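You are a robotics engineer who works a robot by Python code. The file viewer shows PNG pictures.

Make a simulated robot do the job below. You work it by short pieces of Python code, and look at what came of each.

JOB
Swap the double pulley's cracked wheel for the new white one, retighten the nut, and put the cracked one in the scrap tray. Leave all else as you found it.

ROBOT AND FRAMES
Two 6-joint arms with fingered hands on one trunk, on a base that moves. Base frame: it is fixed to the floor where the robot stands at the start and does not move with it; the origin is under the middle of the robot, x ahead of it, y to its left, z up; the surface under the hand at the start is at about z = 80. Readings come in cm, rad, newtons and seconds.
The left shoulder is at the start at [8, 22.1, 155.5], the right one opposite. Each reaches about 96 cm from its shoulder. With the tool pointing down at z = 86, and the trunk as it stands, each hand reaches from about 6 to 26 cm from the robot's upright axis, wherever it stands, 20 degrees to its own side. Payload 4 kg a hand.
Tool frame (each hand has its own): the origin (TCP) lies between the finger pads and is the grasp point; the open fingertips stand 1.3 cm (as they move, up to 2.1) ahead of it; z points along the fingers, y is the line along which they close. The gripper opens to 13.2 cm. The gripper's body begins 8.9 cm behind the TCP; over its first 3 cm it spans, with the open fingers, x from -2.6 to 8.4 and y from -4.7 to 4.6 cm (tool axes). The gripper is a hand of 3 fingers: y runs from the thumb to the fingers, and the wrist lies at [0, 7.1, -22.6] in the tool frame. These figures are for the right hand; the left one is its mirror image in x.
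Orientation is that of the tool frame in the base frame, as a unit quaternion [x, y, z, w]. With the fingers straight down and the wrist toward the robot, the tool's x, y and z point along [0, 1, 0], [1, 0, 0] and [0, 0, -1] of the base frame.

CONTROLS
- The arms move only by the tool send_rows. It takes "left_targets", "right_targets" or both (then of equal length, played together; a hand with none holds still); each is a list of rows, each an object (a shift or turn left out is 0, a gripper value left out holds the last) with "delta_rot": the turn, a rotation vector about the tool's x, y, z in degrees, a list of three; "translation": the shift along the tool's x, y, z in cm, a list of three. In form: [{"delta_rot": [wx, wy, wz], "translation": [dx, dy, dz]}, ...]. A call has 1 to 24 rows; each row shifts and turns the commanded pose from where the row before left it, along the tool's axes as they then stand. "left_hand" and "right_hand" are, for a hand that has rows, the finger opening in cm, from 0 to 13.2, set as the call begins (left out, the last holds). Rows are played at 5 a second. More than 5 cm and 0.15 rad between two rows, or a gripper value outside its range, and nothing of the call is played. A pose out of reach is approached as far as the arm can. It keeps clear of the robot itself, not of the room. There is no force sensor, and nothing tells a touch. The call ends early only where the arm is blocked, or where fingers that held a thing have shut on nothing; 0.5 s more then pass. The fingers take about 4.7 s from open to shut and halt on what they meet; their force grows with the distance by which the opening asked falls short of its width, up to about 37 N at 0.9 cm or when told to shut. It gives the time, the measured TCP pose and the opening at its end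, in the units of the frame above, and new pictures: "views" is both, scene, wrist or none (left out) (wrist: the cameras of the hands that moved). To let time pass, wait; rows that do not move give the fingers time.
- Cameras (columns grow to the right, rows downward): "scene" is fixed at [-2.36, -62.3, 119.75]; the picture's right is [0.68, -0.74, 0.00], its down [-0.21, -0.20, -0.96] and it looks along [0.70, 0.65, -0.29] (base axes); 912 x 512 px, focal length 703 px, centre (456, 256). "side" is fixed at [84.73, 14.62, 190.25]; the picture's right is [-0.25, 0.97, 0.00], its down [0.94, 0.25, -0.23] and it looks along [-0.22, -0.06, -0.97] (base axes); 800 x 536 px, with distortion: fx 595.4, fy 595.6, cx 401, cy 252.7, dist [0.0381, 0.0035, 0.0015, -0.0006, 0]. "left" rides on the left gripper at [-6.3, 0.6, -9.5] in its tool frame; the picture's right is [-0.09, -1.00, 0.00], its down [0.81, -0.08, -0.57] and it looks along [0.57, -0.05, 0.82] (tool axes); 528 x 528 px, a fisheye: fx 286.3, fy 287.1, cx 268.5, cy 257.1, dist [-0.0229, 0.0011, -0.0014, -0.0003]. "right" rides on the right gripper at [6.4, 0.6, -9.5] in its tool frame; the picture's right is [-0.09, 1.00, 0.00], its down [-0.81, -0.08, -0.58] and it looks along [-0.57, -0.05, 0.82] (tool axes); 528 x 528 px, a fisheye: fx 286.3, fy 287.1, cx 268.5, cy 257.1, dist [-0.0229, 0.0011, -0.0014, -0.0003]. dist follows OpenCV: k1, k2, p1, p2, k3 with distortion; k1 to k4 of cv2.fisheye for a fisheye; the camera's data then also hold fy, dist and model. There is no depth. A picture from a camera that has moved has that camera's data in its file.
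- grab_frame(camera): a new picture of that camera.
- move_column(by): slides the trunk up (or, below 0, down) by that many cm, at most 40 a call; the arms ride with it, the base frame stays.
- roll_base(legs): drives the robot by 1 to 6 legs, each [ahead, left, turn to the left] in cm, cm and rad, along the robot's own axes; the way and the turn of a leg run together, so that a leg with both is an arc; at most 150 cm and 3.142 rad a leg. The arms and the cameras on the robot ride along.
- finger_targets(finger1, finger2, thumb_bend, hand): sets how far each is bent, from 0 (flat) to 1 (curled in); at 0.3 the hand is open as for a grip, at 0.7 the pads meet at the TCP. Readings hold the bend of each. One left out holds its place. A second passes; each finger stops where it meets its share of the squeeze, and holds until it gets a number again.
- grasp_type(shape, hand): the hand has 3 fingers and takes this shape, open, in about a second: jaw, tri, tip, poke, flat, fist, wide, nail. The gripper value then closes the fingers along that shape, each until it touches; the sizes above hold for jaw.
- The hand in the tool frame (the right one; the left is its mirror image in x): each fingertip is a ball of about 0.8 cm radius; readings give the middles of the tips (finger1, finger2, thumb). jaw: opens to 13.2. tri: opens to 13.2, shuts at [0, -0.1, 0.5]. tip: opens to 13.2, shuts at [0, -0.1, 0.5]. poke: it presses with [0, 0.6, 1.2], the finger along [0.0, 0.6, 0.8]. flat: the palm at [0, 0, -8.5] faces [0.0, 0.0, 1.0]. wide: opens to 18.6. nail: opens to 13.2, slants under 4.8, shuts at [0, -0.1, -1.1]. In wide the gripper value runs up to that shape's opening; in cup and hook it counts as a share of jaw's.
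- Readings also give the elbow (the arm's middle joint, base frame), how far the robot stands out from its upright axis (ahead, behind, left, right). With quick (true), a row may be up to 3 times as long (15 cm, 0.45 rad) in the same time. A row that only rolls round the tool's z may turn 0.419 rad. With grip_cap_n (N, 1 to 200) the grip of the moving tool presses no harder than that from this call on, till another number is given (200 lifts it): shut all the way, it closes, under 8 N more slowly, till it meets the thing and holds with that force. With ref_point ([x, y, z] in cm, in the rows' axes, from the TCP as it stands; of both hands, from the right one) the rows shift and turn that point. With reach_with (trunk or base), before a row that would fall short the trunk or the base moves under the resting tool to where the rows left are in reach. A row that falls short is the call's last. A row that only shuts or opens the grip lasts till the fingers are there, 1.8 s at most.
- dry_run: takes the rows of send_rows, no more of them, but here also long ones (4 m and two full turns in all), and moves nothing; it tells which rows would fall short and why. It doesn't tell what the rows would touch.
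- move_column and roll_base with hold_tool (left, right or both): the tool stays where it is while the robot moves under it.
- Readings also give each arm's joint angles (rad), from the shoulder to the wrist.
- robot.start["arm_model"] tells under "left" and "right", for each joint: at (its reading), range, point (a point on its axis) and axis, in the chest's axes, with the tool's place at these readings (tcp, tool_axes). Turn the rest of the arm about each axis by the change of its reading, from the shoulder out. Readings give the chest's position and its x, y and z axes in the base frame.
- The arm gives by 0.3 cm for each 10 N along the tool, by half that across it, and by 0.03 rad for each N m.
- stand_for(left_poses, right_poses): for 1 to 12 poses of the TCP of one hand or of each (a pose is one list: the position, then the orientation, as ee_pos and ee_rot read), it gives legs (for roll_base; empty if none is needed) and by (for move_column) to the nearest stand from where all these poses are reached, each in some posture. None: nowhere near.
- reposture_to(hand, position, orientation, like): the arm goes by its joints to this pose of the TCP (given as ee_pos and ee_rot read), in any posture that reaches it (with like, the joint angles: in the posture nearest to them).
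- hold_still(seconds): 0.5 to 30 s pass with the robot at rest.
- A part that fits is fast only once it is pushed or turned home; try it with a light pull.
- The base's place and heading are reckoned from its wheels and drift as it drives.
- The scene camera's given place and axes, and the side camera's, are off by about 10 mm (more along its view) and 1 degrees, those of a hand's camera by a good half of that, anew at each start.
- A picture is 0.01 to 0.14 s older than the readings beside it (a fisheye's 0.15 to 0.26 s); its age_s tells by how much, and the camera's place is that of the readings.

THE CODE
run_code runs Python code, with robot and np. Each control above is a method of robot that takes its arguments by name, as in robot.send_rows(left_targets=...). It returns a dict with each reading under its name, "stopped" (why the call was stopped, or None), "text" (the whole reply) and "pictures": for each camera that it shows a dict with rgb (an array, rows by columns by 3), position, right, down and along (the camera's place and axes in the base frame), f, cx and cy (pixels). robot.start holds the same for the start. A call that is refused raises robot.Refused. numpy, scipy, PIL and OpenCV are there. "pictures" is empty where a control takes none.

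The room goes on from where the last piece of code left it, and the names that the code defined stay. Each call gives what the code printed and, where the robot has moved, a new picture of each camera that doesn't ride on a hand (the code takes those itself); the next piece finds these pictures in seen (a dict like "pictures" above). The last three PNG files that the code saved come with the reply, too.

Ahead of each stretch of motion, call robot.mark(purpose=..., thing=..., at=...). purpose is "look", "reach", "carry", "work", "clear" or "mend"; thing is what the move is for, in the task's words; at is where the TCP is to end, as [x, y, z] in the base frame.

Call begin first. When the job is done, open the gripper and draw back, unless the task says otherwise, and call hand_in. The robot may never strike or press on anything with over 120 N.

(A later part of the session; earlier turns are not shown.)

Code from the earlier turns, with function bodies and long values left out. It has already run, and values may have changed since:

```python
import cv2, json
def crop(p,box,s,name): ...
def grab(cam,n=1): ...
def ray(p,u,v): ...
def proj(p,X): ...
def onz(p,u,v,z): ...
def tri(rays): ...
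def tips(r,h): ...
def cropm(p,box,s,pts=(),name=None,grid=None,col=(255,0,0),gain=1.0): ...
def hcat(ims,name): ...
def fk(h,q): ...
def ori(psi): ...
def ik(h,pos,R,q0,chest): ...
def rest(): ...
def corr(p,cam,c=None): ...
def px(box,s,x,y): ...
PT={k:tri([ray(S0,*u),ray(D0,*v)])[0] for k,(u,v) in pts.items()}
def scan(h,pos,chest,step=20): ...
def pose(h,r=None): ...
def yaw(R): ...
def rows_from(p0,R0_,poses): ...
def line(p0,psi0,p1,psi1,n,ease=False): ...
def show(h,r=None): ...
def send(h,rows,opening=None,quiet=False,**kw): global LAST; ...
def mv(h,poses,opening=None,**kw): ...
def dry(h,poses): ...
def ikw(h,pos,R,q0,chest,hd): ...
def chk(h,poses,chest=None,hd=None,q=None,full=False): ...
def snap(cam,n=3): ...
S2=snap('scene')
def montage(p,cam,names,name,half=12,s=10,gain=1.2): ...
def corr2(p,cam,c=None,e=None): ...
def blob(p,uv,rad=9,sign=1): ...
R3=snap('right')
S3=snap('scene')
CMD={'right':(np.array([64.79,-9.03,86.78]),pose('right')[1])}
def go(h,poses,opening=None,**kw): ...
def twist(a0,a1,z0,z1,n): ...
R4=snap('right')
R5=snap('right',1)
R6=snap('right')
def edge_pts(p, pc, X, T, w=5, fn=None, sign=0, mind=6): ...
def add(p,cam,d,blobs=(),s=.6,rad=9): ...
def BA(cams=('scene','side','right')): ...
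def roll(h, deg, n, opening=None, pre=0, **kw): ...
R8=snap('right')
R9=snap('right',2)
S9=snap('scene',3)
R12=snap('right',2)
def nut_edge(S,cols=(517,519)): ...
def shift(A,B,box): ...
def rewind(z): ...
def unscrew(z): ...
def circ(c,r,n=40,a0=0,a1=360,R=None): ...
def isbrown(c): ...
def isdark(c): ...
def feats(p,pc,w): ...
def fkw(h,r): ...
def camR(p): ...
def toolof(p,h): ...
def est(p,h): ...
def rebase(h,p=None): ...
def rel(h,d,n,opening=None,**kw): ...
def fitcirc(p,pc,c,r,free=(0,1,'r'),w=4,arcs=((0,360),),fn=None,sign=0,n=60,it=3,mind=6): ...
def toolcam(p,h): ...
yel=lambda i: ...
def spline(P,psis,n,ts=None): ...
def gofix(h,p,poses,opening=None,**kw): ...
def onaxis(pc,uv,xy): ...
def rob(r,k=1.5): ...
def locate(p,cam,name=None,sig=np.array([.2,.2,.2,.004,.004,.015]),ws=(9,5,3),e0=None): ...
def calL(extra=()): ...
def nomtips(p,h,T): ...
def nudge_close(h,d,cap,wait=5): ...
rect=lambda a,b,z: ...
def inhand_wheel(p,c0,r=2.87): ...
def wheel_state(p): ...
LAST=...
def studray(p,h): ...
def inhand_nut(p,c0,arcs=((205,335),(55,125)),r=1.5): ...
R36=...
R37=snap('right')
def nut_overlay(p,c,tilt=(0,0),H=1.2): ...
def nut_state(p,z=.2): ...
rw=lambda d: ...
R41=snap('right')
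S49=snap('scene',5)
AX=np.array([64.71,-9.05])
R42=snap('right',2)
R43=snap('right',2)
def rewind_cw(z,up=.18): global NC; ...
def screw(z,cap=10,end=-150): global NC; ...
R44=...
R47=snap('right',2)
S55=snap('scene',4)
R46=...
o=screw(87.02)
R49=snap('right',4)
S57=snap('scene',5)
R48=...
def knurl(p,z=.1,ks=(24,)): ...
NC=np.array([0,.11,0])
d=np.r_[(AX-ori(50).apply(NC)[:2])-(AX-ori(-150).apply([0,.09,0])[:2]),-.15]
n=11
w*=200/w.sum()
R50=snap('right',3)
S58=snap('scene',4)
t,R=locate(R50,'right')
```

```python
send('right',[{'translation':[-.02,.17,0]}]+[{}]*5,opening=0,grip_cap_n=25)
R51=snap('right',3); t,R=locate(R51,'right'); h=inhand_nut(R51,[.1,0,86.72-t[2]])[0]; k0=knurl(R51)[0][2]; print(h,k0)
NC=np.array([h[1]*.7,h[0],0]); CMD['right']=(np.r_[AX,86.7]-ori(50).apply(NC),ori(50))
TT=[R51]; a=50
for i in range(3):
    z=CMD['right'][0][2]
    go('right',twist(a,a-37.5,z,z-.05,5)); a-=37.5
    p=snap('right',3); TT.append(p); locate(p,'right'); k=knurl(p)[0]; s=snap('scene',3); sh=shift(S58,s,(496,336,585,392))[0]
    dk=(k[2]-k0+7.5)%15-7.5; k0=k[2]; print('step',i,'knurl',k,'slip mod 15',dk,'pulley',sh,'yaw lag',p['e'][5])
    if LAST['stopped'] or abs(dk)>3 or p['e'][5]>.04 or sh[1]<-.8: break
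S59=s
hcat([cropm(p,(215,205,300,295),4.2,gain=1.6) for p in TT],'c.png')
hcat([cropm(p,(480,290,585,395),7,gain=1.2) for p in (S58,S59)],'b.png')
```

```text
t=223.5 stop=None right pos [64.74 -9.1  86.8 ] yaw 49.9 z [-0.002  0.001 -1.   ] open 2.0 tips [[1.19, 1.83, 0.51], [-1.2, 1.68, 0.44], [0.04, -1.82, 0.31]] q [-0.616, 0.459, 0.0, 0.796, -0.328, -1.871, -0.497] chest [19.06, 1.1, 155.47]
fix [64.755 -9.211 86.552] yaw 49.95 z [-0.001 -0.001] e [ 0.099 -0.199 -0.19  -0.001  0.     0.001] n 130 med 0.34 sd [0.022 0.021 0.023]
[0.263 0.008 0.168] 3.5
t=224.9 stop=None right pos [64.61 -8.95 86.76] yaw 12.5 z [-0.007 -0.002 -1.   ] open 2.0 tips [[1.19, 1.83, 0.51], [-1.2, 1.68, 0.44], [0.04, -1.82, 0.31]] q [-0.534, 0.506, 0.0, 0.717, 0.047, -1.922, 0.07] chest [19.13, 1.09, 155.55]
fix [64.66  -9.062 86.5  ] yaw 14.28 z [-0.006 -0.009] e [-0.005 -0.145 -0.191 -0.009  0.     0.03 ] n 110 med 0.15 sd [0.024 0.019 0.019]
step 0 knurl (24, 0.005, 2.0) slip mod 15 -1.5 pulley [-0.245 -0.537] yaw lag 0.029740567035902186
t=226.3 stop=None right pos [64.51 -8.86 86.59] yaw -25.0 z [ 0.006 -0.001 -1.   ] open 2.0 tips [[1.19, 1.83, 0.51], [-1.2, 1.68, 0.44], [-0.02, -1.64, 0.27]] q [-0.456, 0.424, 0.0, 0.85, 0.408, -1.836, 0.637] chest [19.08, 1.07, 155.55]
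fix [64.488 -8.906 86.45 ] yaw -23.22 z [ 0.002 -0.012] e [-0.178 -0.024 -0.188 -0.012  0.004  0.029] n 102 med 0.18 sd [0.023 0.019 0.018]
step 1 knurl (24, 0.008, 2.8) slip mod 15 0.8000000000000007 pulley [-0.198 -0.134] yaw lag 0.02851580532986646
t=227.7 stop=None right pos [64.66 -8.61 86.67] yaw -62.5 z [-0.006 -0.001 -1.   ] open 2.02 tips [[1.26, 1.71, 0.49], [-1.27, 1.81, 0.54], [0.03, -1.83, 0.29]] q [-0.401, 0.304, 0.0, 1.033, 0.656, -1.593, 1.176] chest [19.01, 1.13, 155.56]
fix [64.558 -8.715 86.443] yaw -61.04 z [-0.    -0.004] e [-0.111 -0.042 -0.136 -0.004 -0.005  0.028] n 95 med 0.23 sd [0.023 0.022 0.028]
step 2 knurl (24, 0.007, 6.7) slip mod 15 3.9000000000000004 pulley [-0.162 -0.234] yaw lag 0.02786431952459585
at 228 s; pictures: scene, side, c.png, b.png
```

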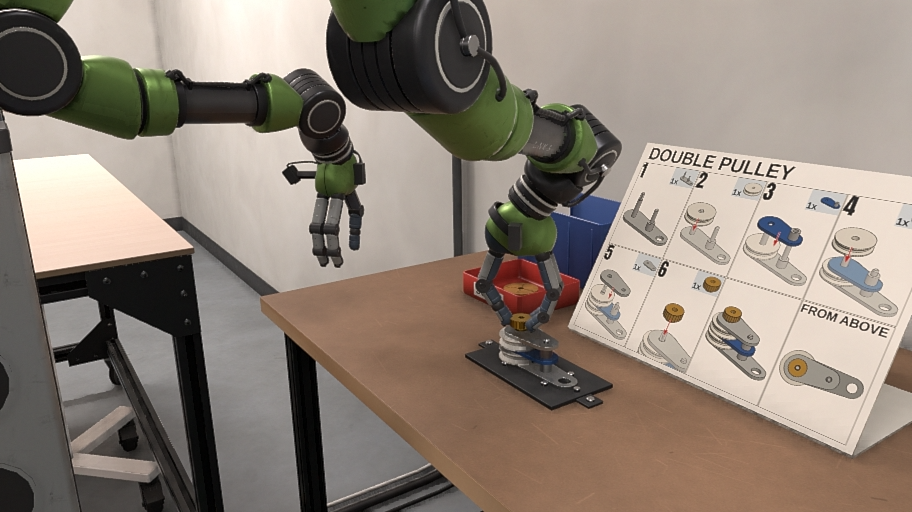

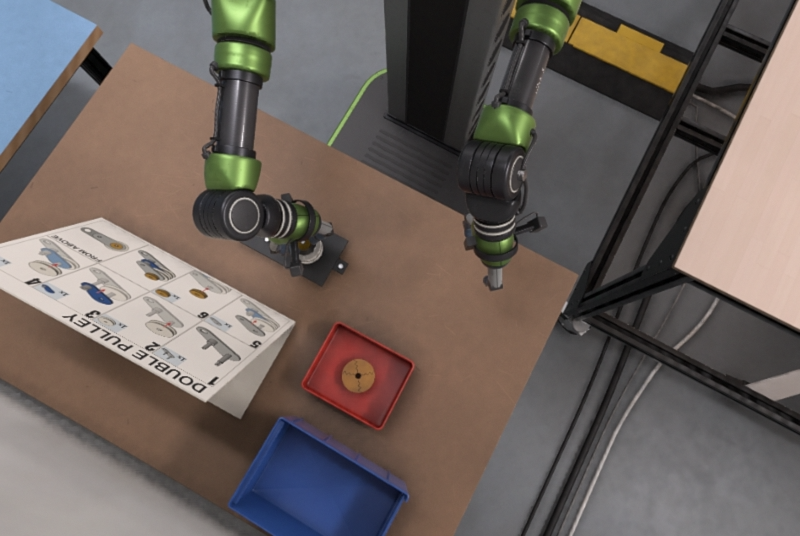

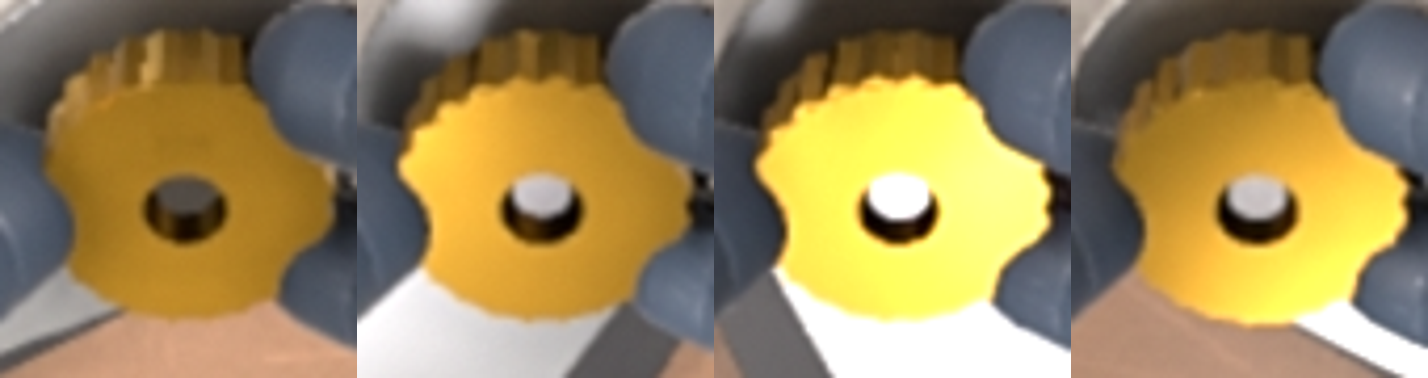

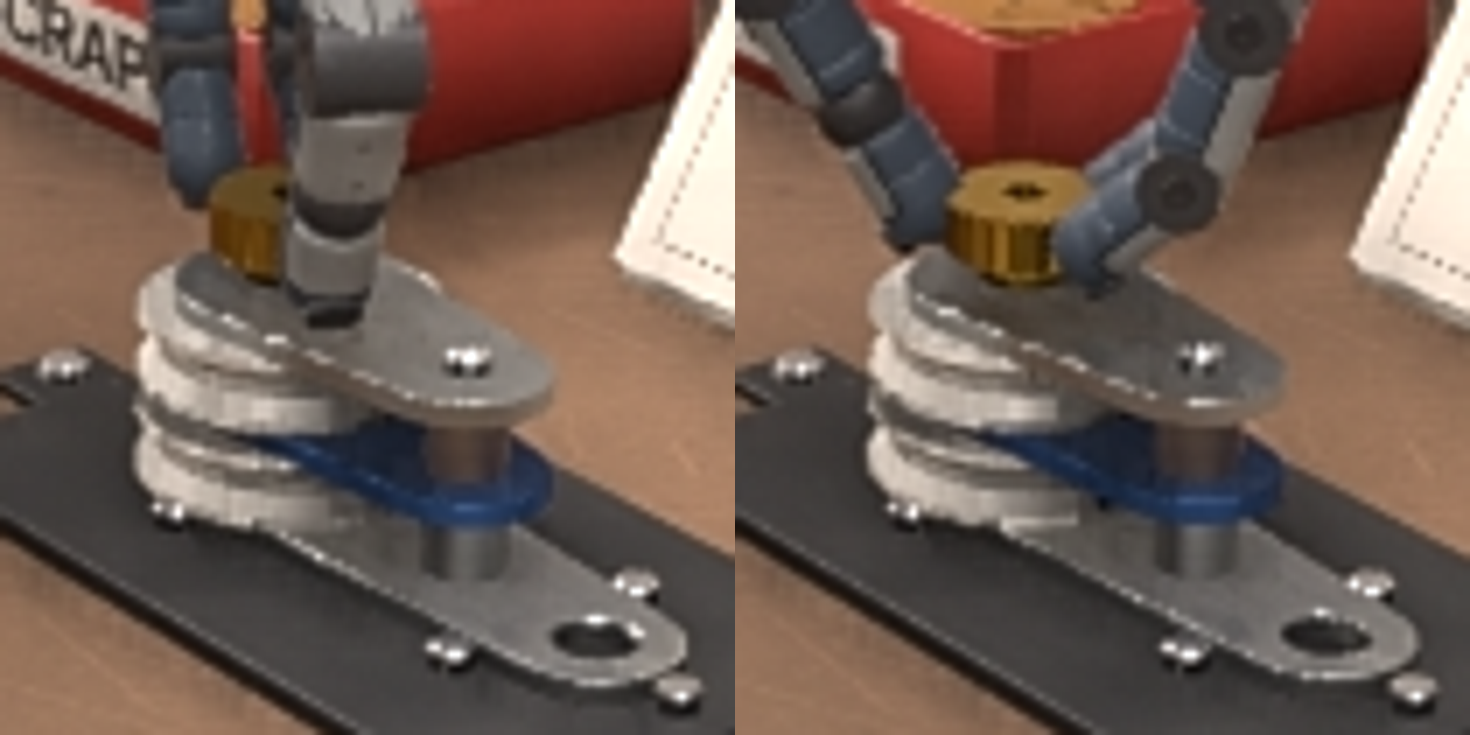

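```python
T2=[TT[-1]]; SS=[S59]
for i in range(2):
    z=CMD['right'][0][2]
    go('right',twist(a,a-5,z,z-.04,1)); a-=5
    p=snap('right',4); T2.append(p); t,R=locate(p,'right'); k=knurl(p)[0]; s=snap('scene',4); SS.append(s)
    dk=(k[2]-k0+7.5)%15-7.5; k0=k[2]; print('knurl',k,'slip',dk,'pulley',shift(S58,s,(496,336,585,392))[0],'lag',p['e'][5])
hcat([cropm(p,(218,205,298,295),6,gain=1.6) for p in T2],'c.png')
hcat([cropm(p,(500,305,545,345),8,gain=1.4) for p in SS+[S2]],'b.png')
```

```text
t=228.3 stop=None right pos [64.68 -8.6  86.65] yaw -67.0 z [-0.006  0.001 -1.   ] open 2.02 tips [[1.26, 1.71, 0.49], [-1.27, 1.81, 0.54], [0.03, -1.83, 0.29]] q [-0.4, 0.288, 0.0, 1.054, 0.674, -1.553, 1.239] chest [18.96, 1.12, 155.56]
fix [64.533 -8.685 86.451] yaw -65.11 z [ 0.    -0.005] e [-0.213  0.105 -0.132 -0.003 -0.004  0.036] n 93 med 0.19 sd [0.023 0.022 0.024]
knurl (24, 0.013, 4.4) slip -2.3 pulley [-0.134 -0.206] lag 0.03560563860985985
t=229.0 stop=None right pos [64.71 -8.59 86.64] yaw -72.3 z [-0.002 -0.    -1.   ] open 2.05 tips [[1.26, 1.71, 0.49], [-1.27, 1.81, 0.54], [0.03, -1.83, 0.29]] q [-0.396, 0.267, 0.0, 1.086, 0.691, -1.504, 1.309] chest [18.98, 1.07, 155.49]
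fix [64.6   -8.669 86.476] yaw -71.39 z [ 0.002 -0.   ] e [ 0.008 -0.036 -0.116 -0.002 -0.001  0.017] n 103 med 0.22 sd [0.022 0.023 0.02 ]
knurl (24, 0.017, 7.3) slip 2.8999999999999986 pulley [-0.188 -0.195] lag 0.016834141982646548
at 229 s; pictures: scene, side, c.png, b.png
```

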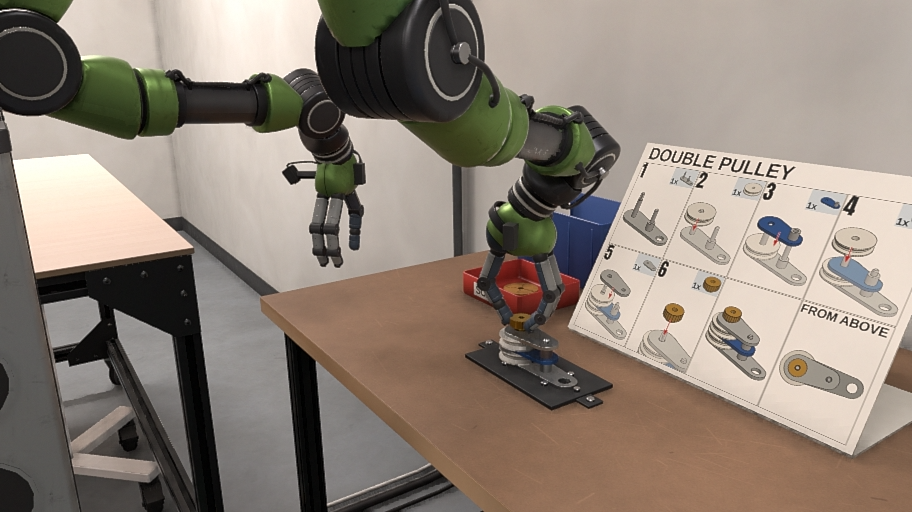

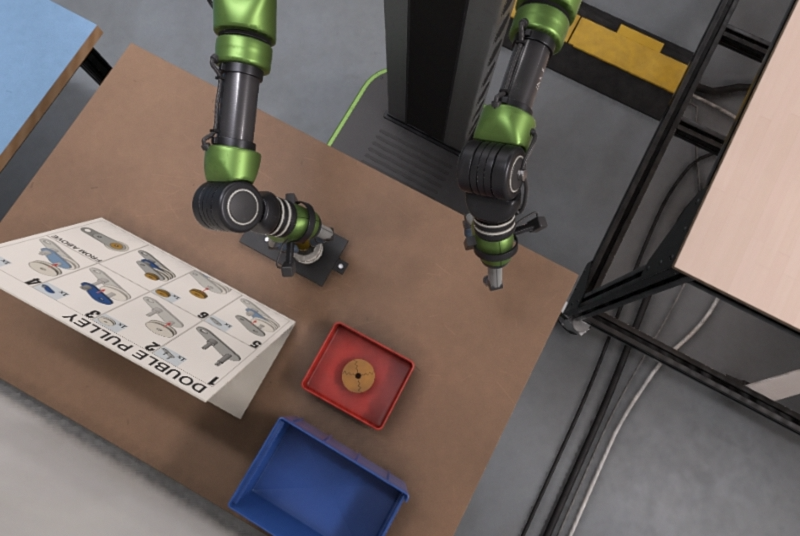

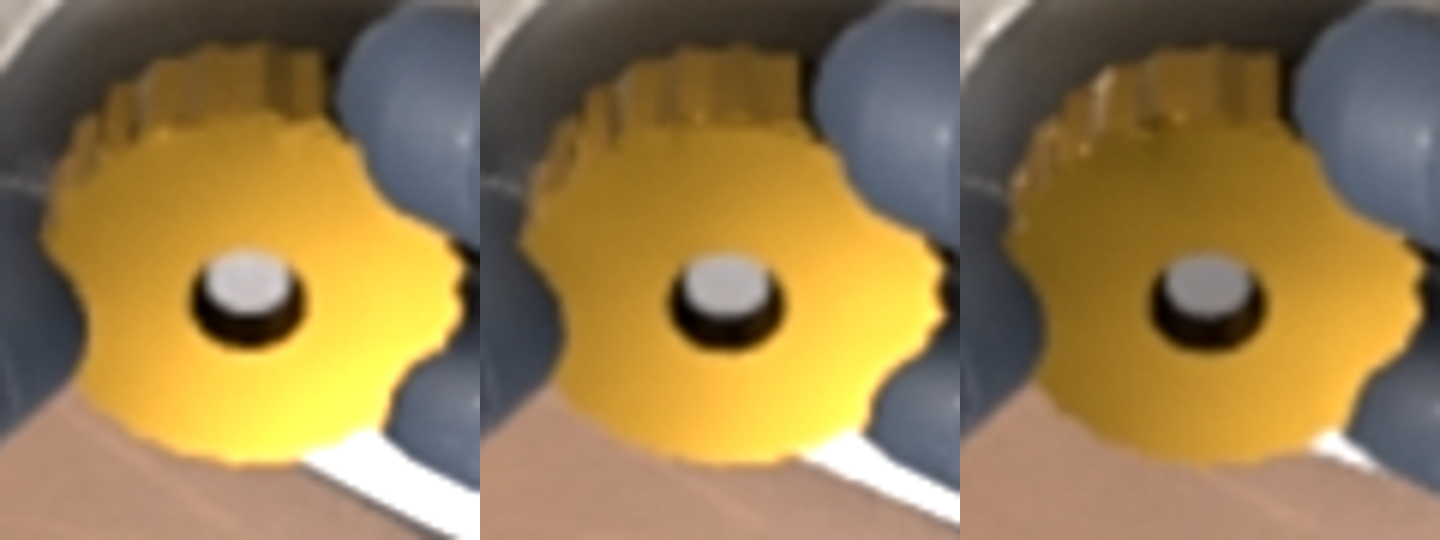

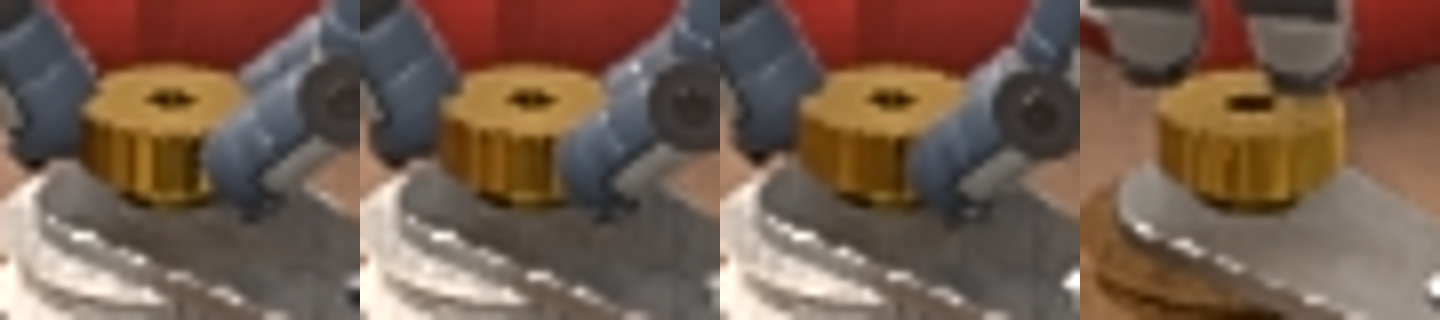

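```python
def gap(p):
    pc=toolcam(p,'right'); c=inhand_nut(p,[.15,0,.1])[0]; u,v=proj(pc,c)[0]; s=np.arange(-4,14,.1)
    im=(p['rgb'][...,1].astype(np.float32)); pr=np.mean([cv2.remap(im,np.full((1,len(s)),u+du,np.float32),(v+s)[None].astype(np.float32),cv2.INTER_CUBIC)[0] for du in(-1.5,-.5,.5,1.5)],0)
    d=np.gradient(pr); out=[]
    for sg in(-1,1):
        k=(sg*d).argmax(); w=np.clip(sg*d-.3*sg*d[k],0,None)*(np.abs(s-s[k])<2); out.append((w*s).sum()/w.sum())
    return round(float(out[1]-out[0]),2)
print('unscrew',[gap(p) for p in (R3,R4,R5,R6,R8,R9,R12)],'screw',[gap(p) for p in [R44,R46,R47,R48,R49]+TT+T2[1:]])
CMD['right']=(np.array([64.67,-8.64,86.62]),CMD['right'][1]); NC=np.array([-.03,.24,0]); AX=np.array([64.71,-9.02])
go('right',twist(a,a-37.5,86.62,86.58,5)); a-=37.5
p=snap('right',4); T2.append(p); locate(p,'right'); s=snap('scene',4); SS.append(s); print(knurl(p),gap(p),shift(S58,s,(496,336,585,392))[0])
hcat([cropm(p,(218,205,302,295),8,gain=1.4) for p in T2[-2:]],'c.png')
hcat([cropm(p,(480,290,585,395),7,gain=1.2) for p in (S2,s)],'b.png')
```

```text
unscrew [6.29, 6.32, 7.29, 7.89, 7.8, 8.19, 9.35] screw [10.26, 8.7, 8.04, 7.44, 6.86, 7.01, 6.4, 6.22, 6.16, 6.03, 6.01]
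t=230.6 stop=None right pos [65.05 -8.89 86.69] yaw -110.1 z [ 0.001  0.008 -1.   ] open 1.88 tips [[1.16, 0.41, 0.02], [-1.19, 2.25, 0.49], [0.0, -1.48, 0.28]] q [-0.405, 0.133, 0.0, 1.265, 0.684, -1.112, 1.859] chest [19.02, 1.08, 155.49]
fix [64.962 -8.797 86.568] yaw -109.26 z [-0.002  0.007] e [ 0.013 -0.045 -0.103 -0.002  0.004  0.016] n 133 med 0.17 sd [0.018 0.026 0.016]
[(24, 0.015, -0.9)] 8.06 [-0.628 -0.087]
at 231 s; pictures: scene, side, c.png, b.png
```

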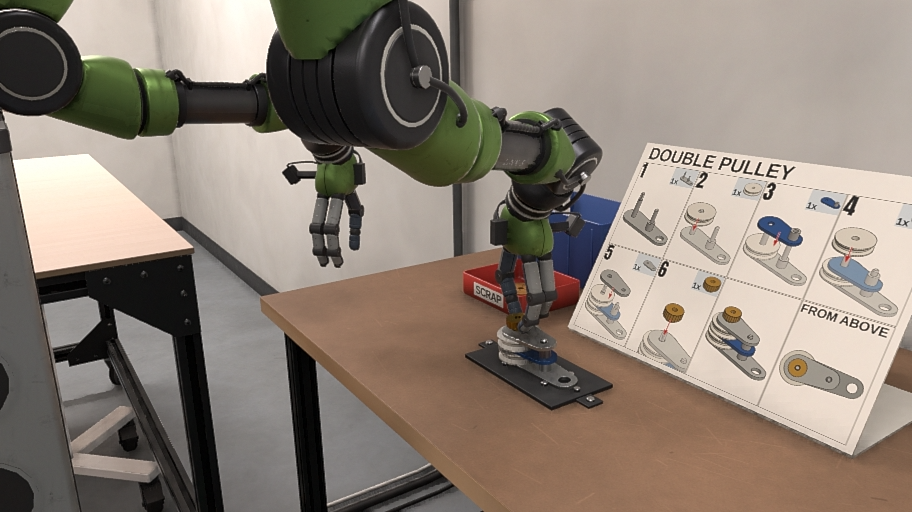

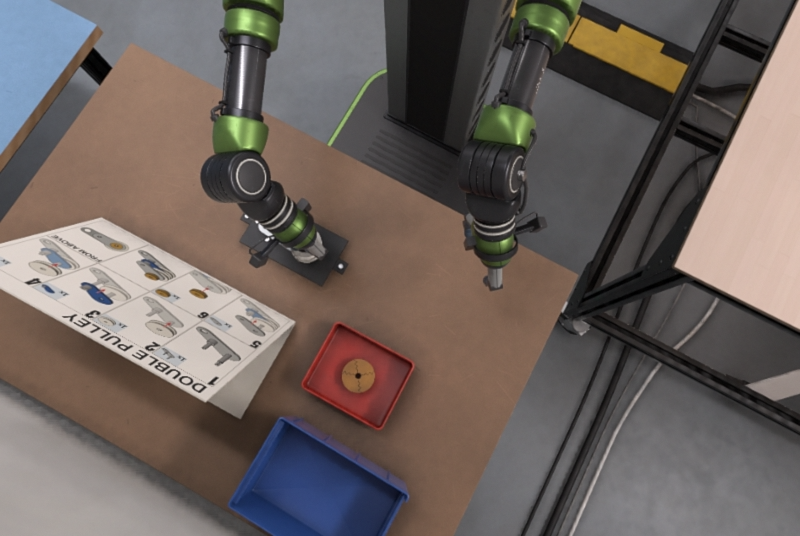

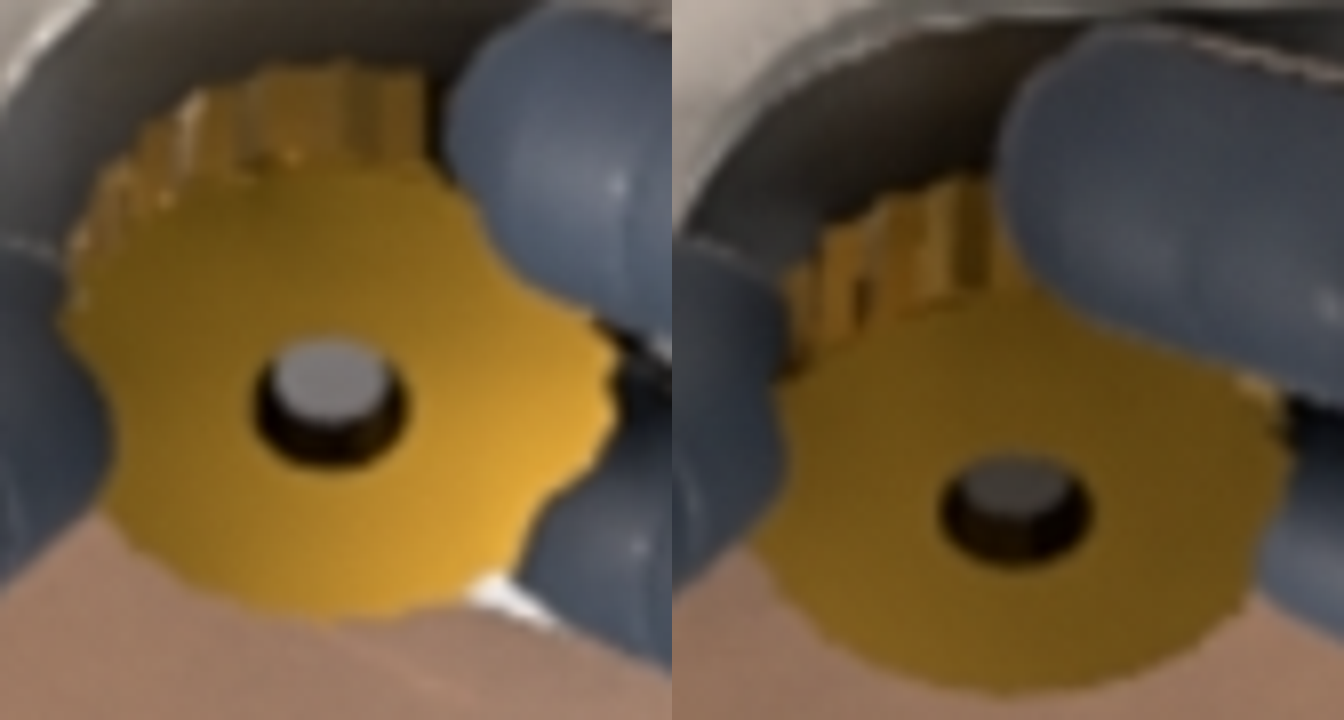

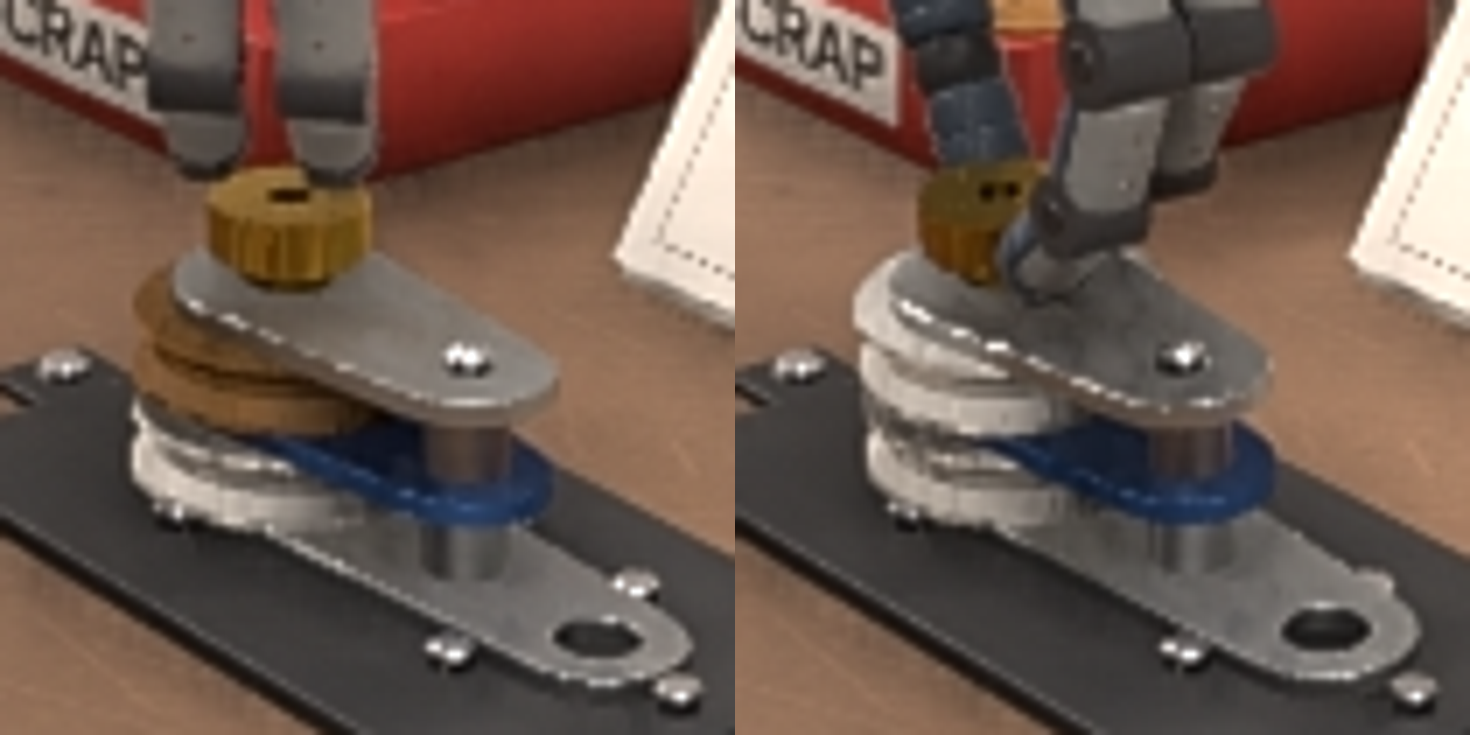

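```python
robot.mark(purpose='mend',thing='nut',at=[64.7,-8.9,86.7])
send('right',[{'translation':[.1,0,-.04]},{},{},{}],opening=3.8)
R52=snap('right',4); S60=snap('scene',6); t,R=locate(R52,'right'); print(inhand_nut(R52,[.2,-.3,86.7-t[2]]),knurl(R52),gap(R52),shift(S58,S60,(496,336,585,392)))
print('eye',fitcirc(R52,corr2(R52,'right'),PT['eye']+[0,-.05,0],.8,w=4)[:3])
cropm(R52,(0,0,528,528),2,name='a.png',gain=1.2)
hcat([cropm(p,(480,290,585,395),7,gain=1.2) for p in (S2,S60)],'b.png')
```

```text
t=232.0 stop=None right pos [64.9  -8.81 86.61] yaw -110.1 z [ 0.004  0.001 -1.   ] open 3.92 tips [[1.24, 3.04, 0.53], [-1.19, 2.79, 0.53], [-0.02, -2.87, 0.43]] q [-0.408, 0.131, 0.0, 1.265, 0.677, -1.107, 1.859] chest [19.05, 1.06, 155.55]
fix [64.869 -8.813 86.429] yaw -109.91 z [0.001 0.001] e [-0.096  0.07  -0.076 -0.     0.003  0.004] n 129 med 0.21 sd [0.019 0.024 0.016]
(array([ 0.161, -0.196,  0.271]), np.float64(0.4229), array([ 0.14 , -0.135,  0.271]), np.float64(1.476)) [(24, 0.014, 7.4)] 6.29 (array([-0.153, -0.077], dtype=float32), 0.96)
eye (array([ 62.615, -17.415,  81.39 ]), np.float64(0.7933025012013298), 0.07450130761618579)
at 232 s; pictures: scene, side, a.png, b.png
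```

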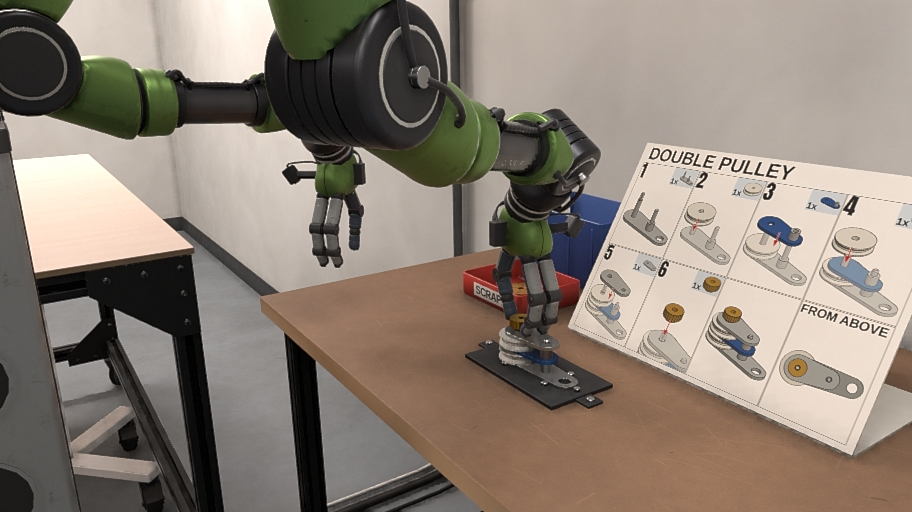

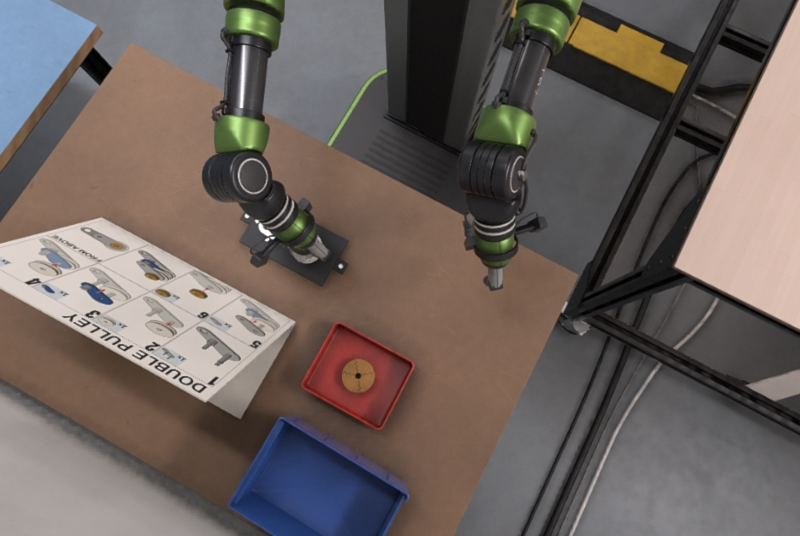

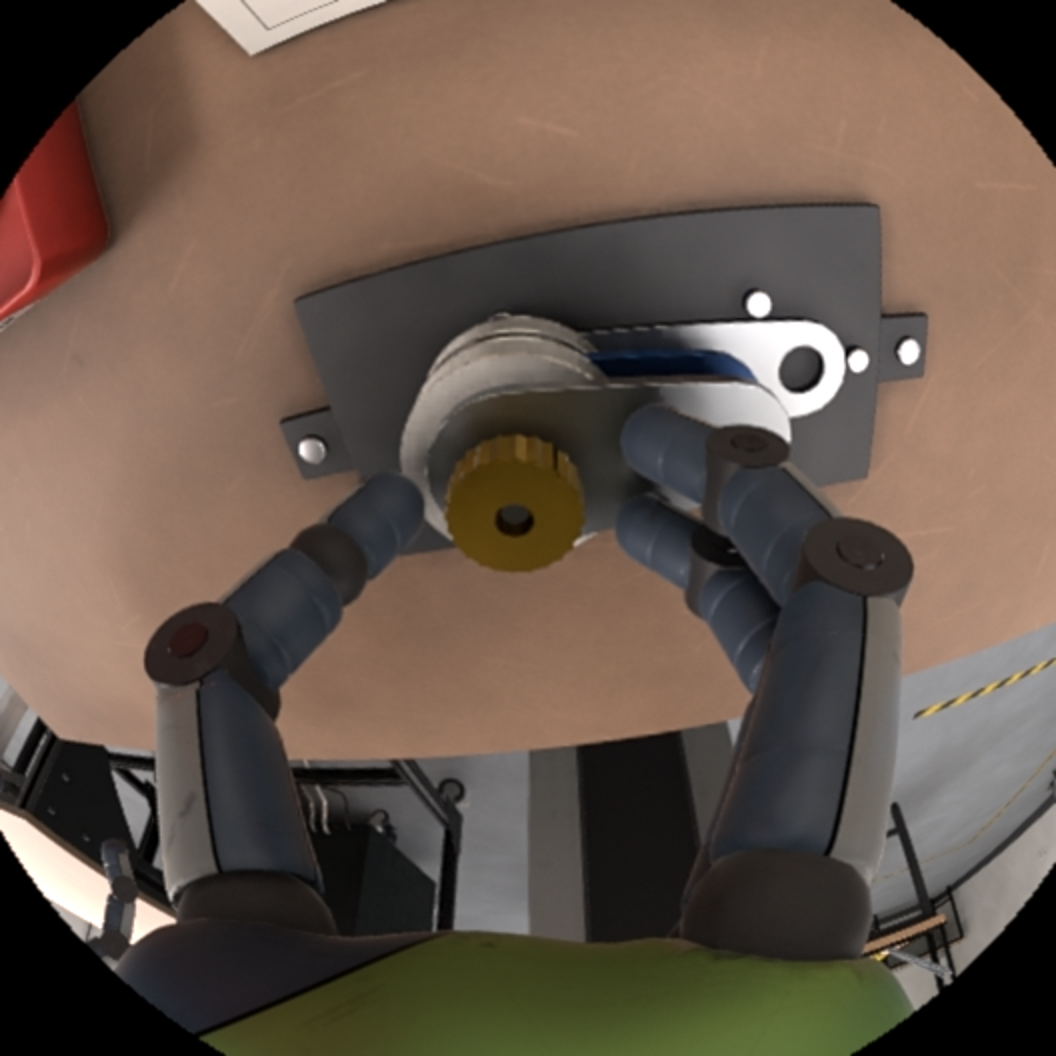

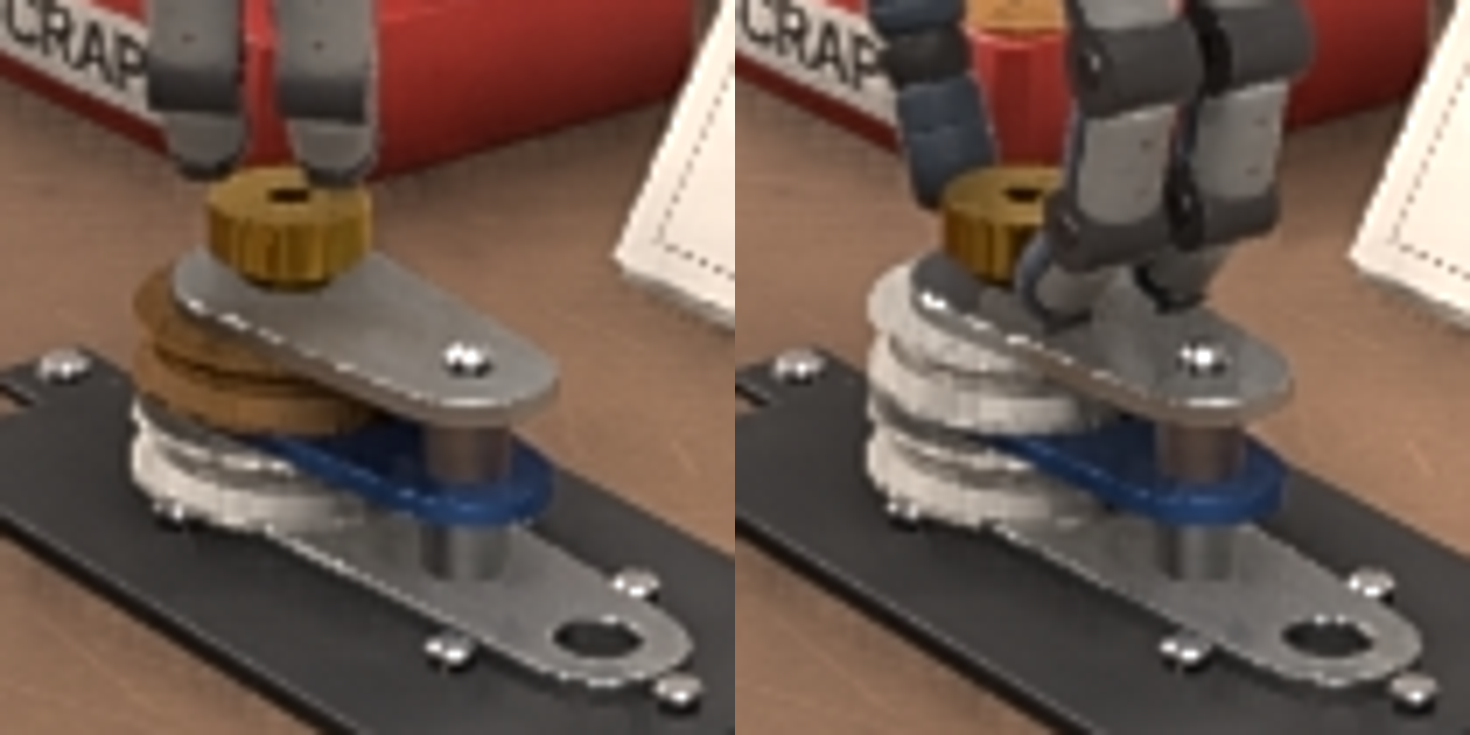

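```python
R53=snap('right',4); t,R=locate(R53,'right')
print(inhand_nut(R53,[.15,0,.27]), knurl(R53), gap(R53))
S61=snap('scene',4); print(shift(S2,S61,(496,336,585,392)))
print(pose('right'), LAST['text'])
a=cropm(R53,(0,0,528,528),1.6); b=cropm(S61,(460,280,620,400),6)
hcat([a,b],'a.png')
```

```text
fix [64.869 -8.816 86.426] yaw -109.92 z [0.001 0.001] e [-0.096  0.067 -0.079 -0.     0.004  0.003] n 129 med 0.20 sd [0.019 0.024 0.016]
(array([ 0.16 , -0.198,  0.27 ]), np.float64(0.4225), array([ 0.147, -0.133,  0.27 ]), np.float64(1.48)) [(24, 0.013, 7.4)] 6.34
(array([0.081, 0.005], dtype=float32), 0.78)
(array([64.9 , -8.81, 86.61]), Rotation.from_matrix(array([[ 0.939, -0.344,  0.004],
                            [-0.344, -0.939,  0.001],
                            [ 0.004, -0.003, -1.   ]]))) clock: 232.0
left_ee_pos: [59.98, 22.06, 91.18]
left_ee_rot: [0.855, -0.519, -0.001, 0.0]
left_opening: 6.94
left_shape: jaw
left_bend: [0.49, 0.49, 0.49]
left_fingertips: [[-1.19, 4.22, 0.51], [1.22, 4.2, 0.59], [-0.03, -4.39, 0.37]]
left_joint angles: [0.169, -0.426, 0.0, 1.93, -0.436, -0.934, -2.424]
left_elbow: [19.91, 21.53, 119.68]
right_ee_pos: [64.9, -8.81, 86.61]
right_ee_rot: [0.985, -0.175, 0.002, -0.001]
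right_opening: 3.92
right_shape: jaw
right_bend: [0.57, 0.58, 0.59]
right_fingertips: [[1.24, 3.04, 0.53], [-1.19, 2.79, 0.53], [-0.02, -2.87, 0.43]]
right_joint angles: [-0.408, 0.131, 0.0, 1.265, 0.677, -1.107, 1.859]
right_elbow: [29.75, -20.96, 118.78]
right joints allow a turn about the tool's z of: [0.698, -5.236]
trunk travel left (down, up): [-80.8, 3.2]
robot x, y, heading: [19.0, 0.9, -0.248]
stands out: [56.1, 29.0, 37.4, 31.4]
chest position: [19.05, 1.06, 155.55]
chest axes: [[0.9697, -0.2444, -0.0013], [0.2444, 0.9697, -0.0005], [0.0014, 0.0002, 1.0]]
at 232 s; pictures: a.png
```

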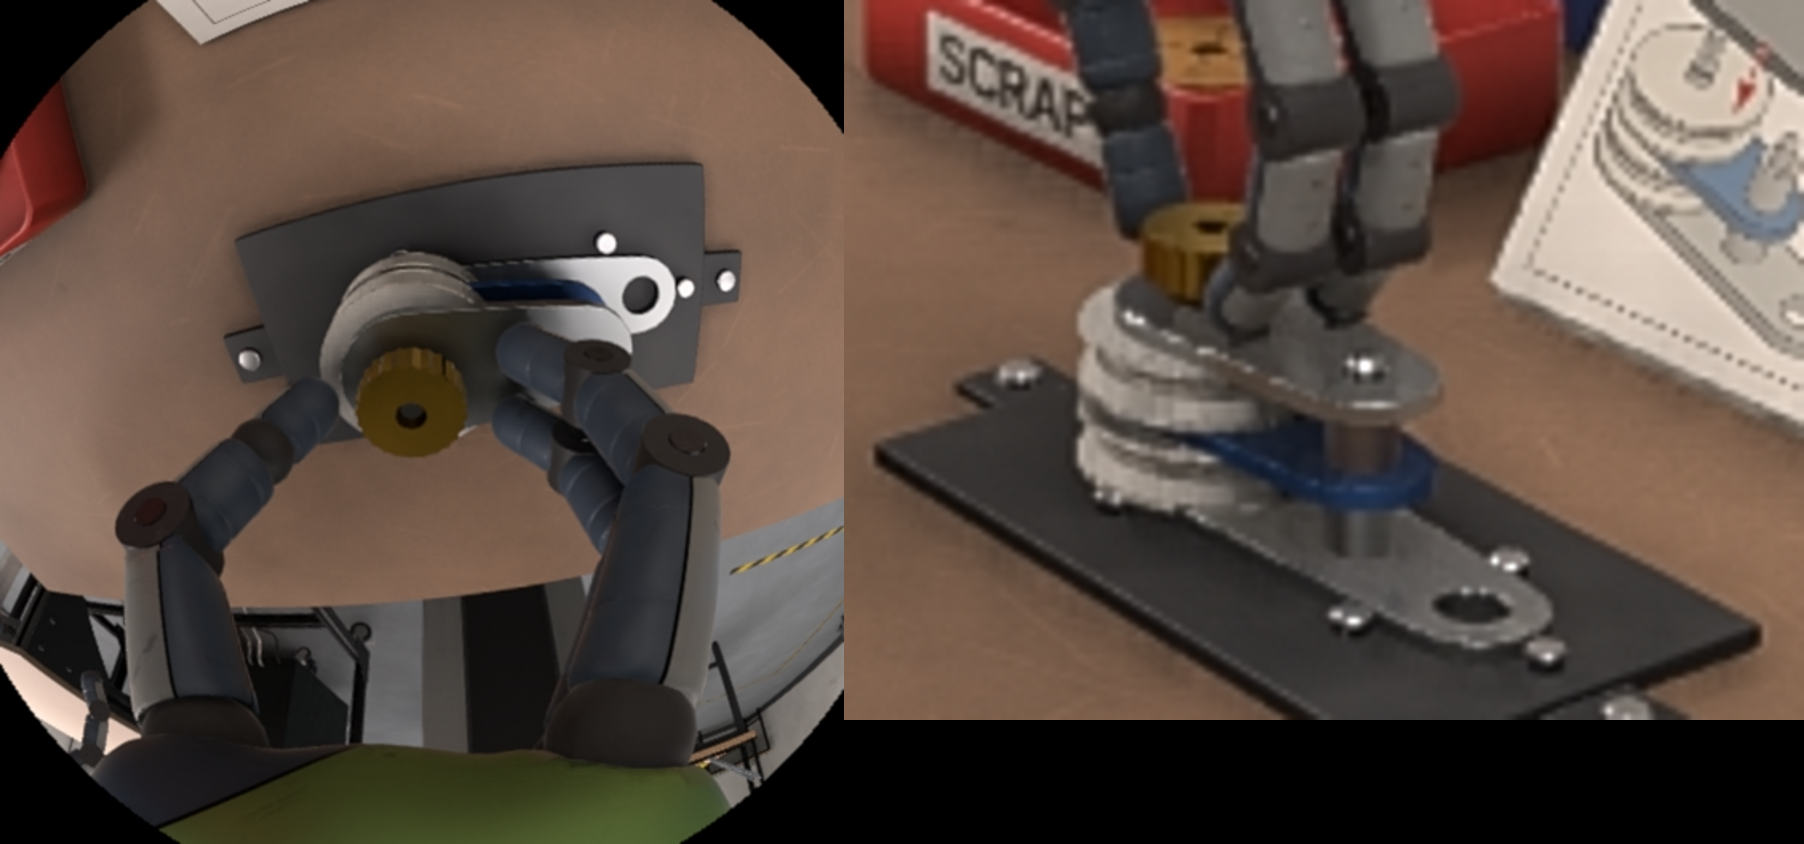

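```python
robot.mark(purpose='work',thing='nut (last tightening)',at=[64.7,-8.8,86.55])
t,R=est(R53,'right')
nutw=t+R.apply([-0.17,0.155,0]); print('nut',nutw)
AX=np.array([64.70,-8.95]); NC=np.array([0,0.17,0.])
AX=nutw[:2]*0.7+np.array([64.71,-9.02])*0.3; print(AX)
CMD['right']=(t,ori(-110))
P=twist(-110,-70,86.5,86.62,5); chk('right',P)
go('right',P,3.9)
R54=snap('right',4); t,R=locate(R54,'right')
print(inhand_nut(R54,[.15,0,86.7-t[2]]), knurl(R54), gap(R54))
cropm(R54,(0,0,528,528),1.8,name='a.png')
```

```text
nut [64.656 -8.904 86.426]
[64.672 -8.939]
[0.81, 0.73, 0.64, 0.56, 0.49] [-0.396  0.283  0.     1.055  0.683 -1.521  1.271]
t=234.2 stop=None right pos [64.76 -8.78 86.64] yaw -70.1 z [-0.003  0.004 -1.   ] open 3.74 tips [[1.17, 2.7, 0.52], [-1.22, 2.67, 0.5], [-0.02, -2.87, 0.43]] q [-0.393, 0.274, 0.0, 1.075, 0.684, -1.527, 1.274] chest [19.09, 1.05, 155.56]
fix [64.599 -8.785 86.576] yaw -69.88 z [ 0.003 -0.001] e [-0.245  0.002 -0.089 -0.003 -0.003  0.004] n 92 med 0.21 sd [0.023 0.024 0.024]
(array([0.166, 0.14 , 0.124]), np.float64(0.2837), array([ 0.151, -0.025,  0.124]), np.float64(1.477)) [(24, 0.001, -3.9)] 6.29
at 234 s; pictures: scene, side, a.png
```

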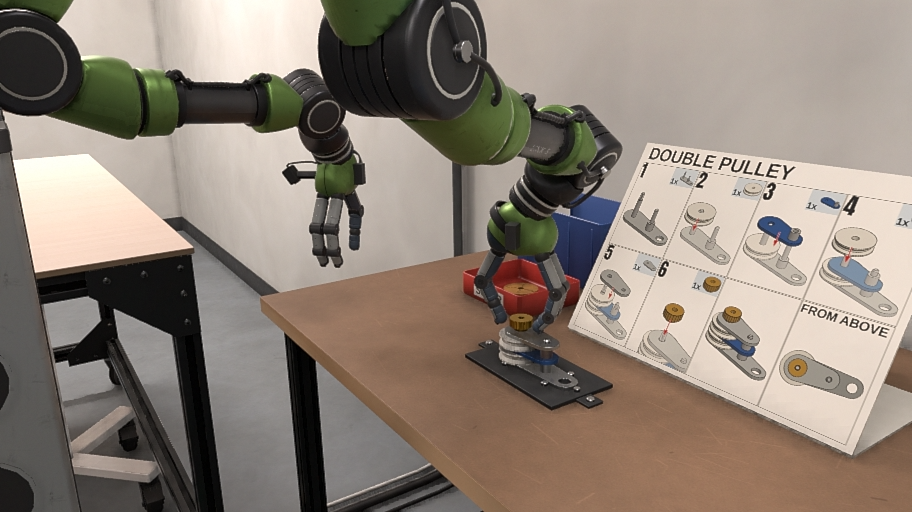

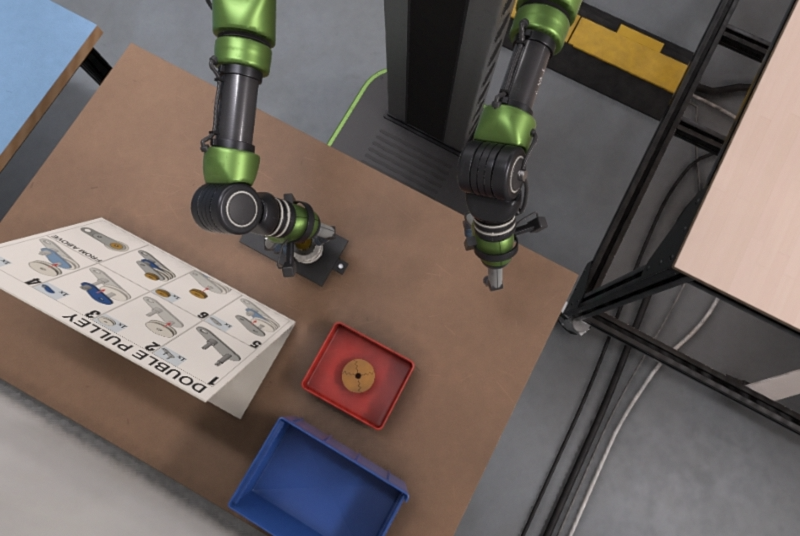

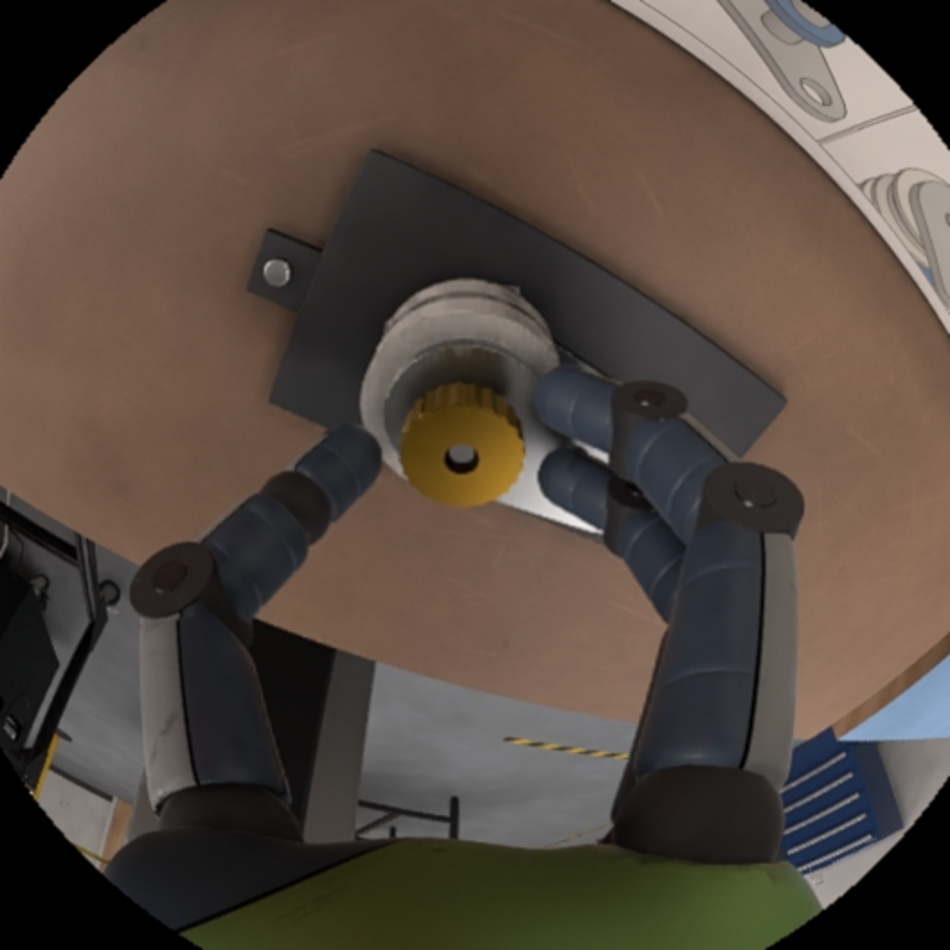

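```python
send('right',[{}]*4,1.5,grip_cap_n=25)
R55=snap('right',6); t,R=locate(R55,'right')
print(inhand_nut(R55,[.15,0,86.7-t[2]]), knurl(R55), gap(R55))
S62=snap('scene',4); print(shift(S61,S62,(496,350,585,392)))
a=cropm(R55,(170,140,370,320),5); b=cropm(S62,(460,280,620,400),5)
hcat([a,b],'a.png')
```

```text
t=235.7 stop=None right pos [64.75 -8.76 86.62] yaw -70.1 z [-0.     0.002 -1.   ] open 2.11 tips [[1.22, 1.62, 0.51], [-1.14, 1.88, 0.48], [-0.03, -1.77, 0.29]] q [-0.393, 0.274, 0.0, 1.075, 0.684, -1.527, 1.276] chest [19.09, 1.07, 155.55]
fix [64.681 -8.756 86.502] yaw -69.88 z [ 0.003 -0.002] e [-0.157  0.007 -0.142 -0.003 -0.003  0.004] n 104 med 0.26 sd [0.022 0.023 0.02 ]
(array([0.227, 0.065, 0.198]), np.float64(0.2839), array([ 0.207, -0.077,  0.198]), np.float64(1.502)) [(24, 0.002, 7.1)] 5.99
(array([0.178, 0.028], dtype=float32), 0.98)
at 236 s; pictures: scene, side, a.png
```

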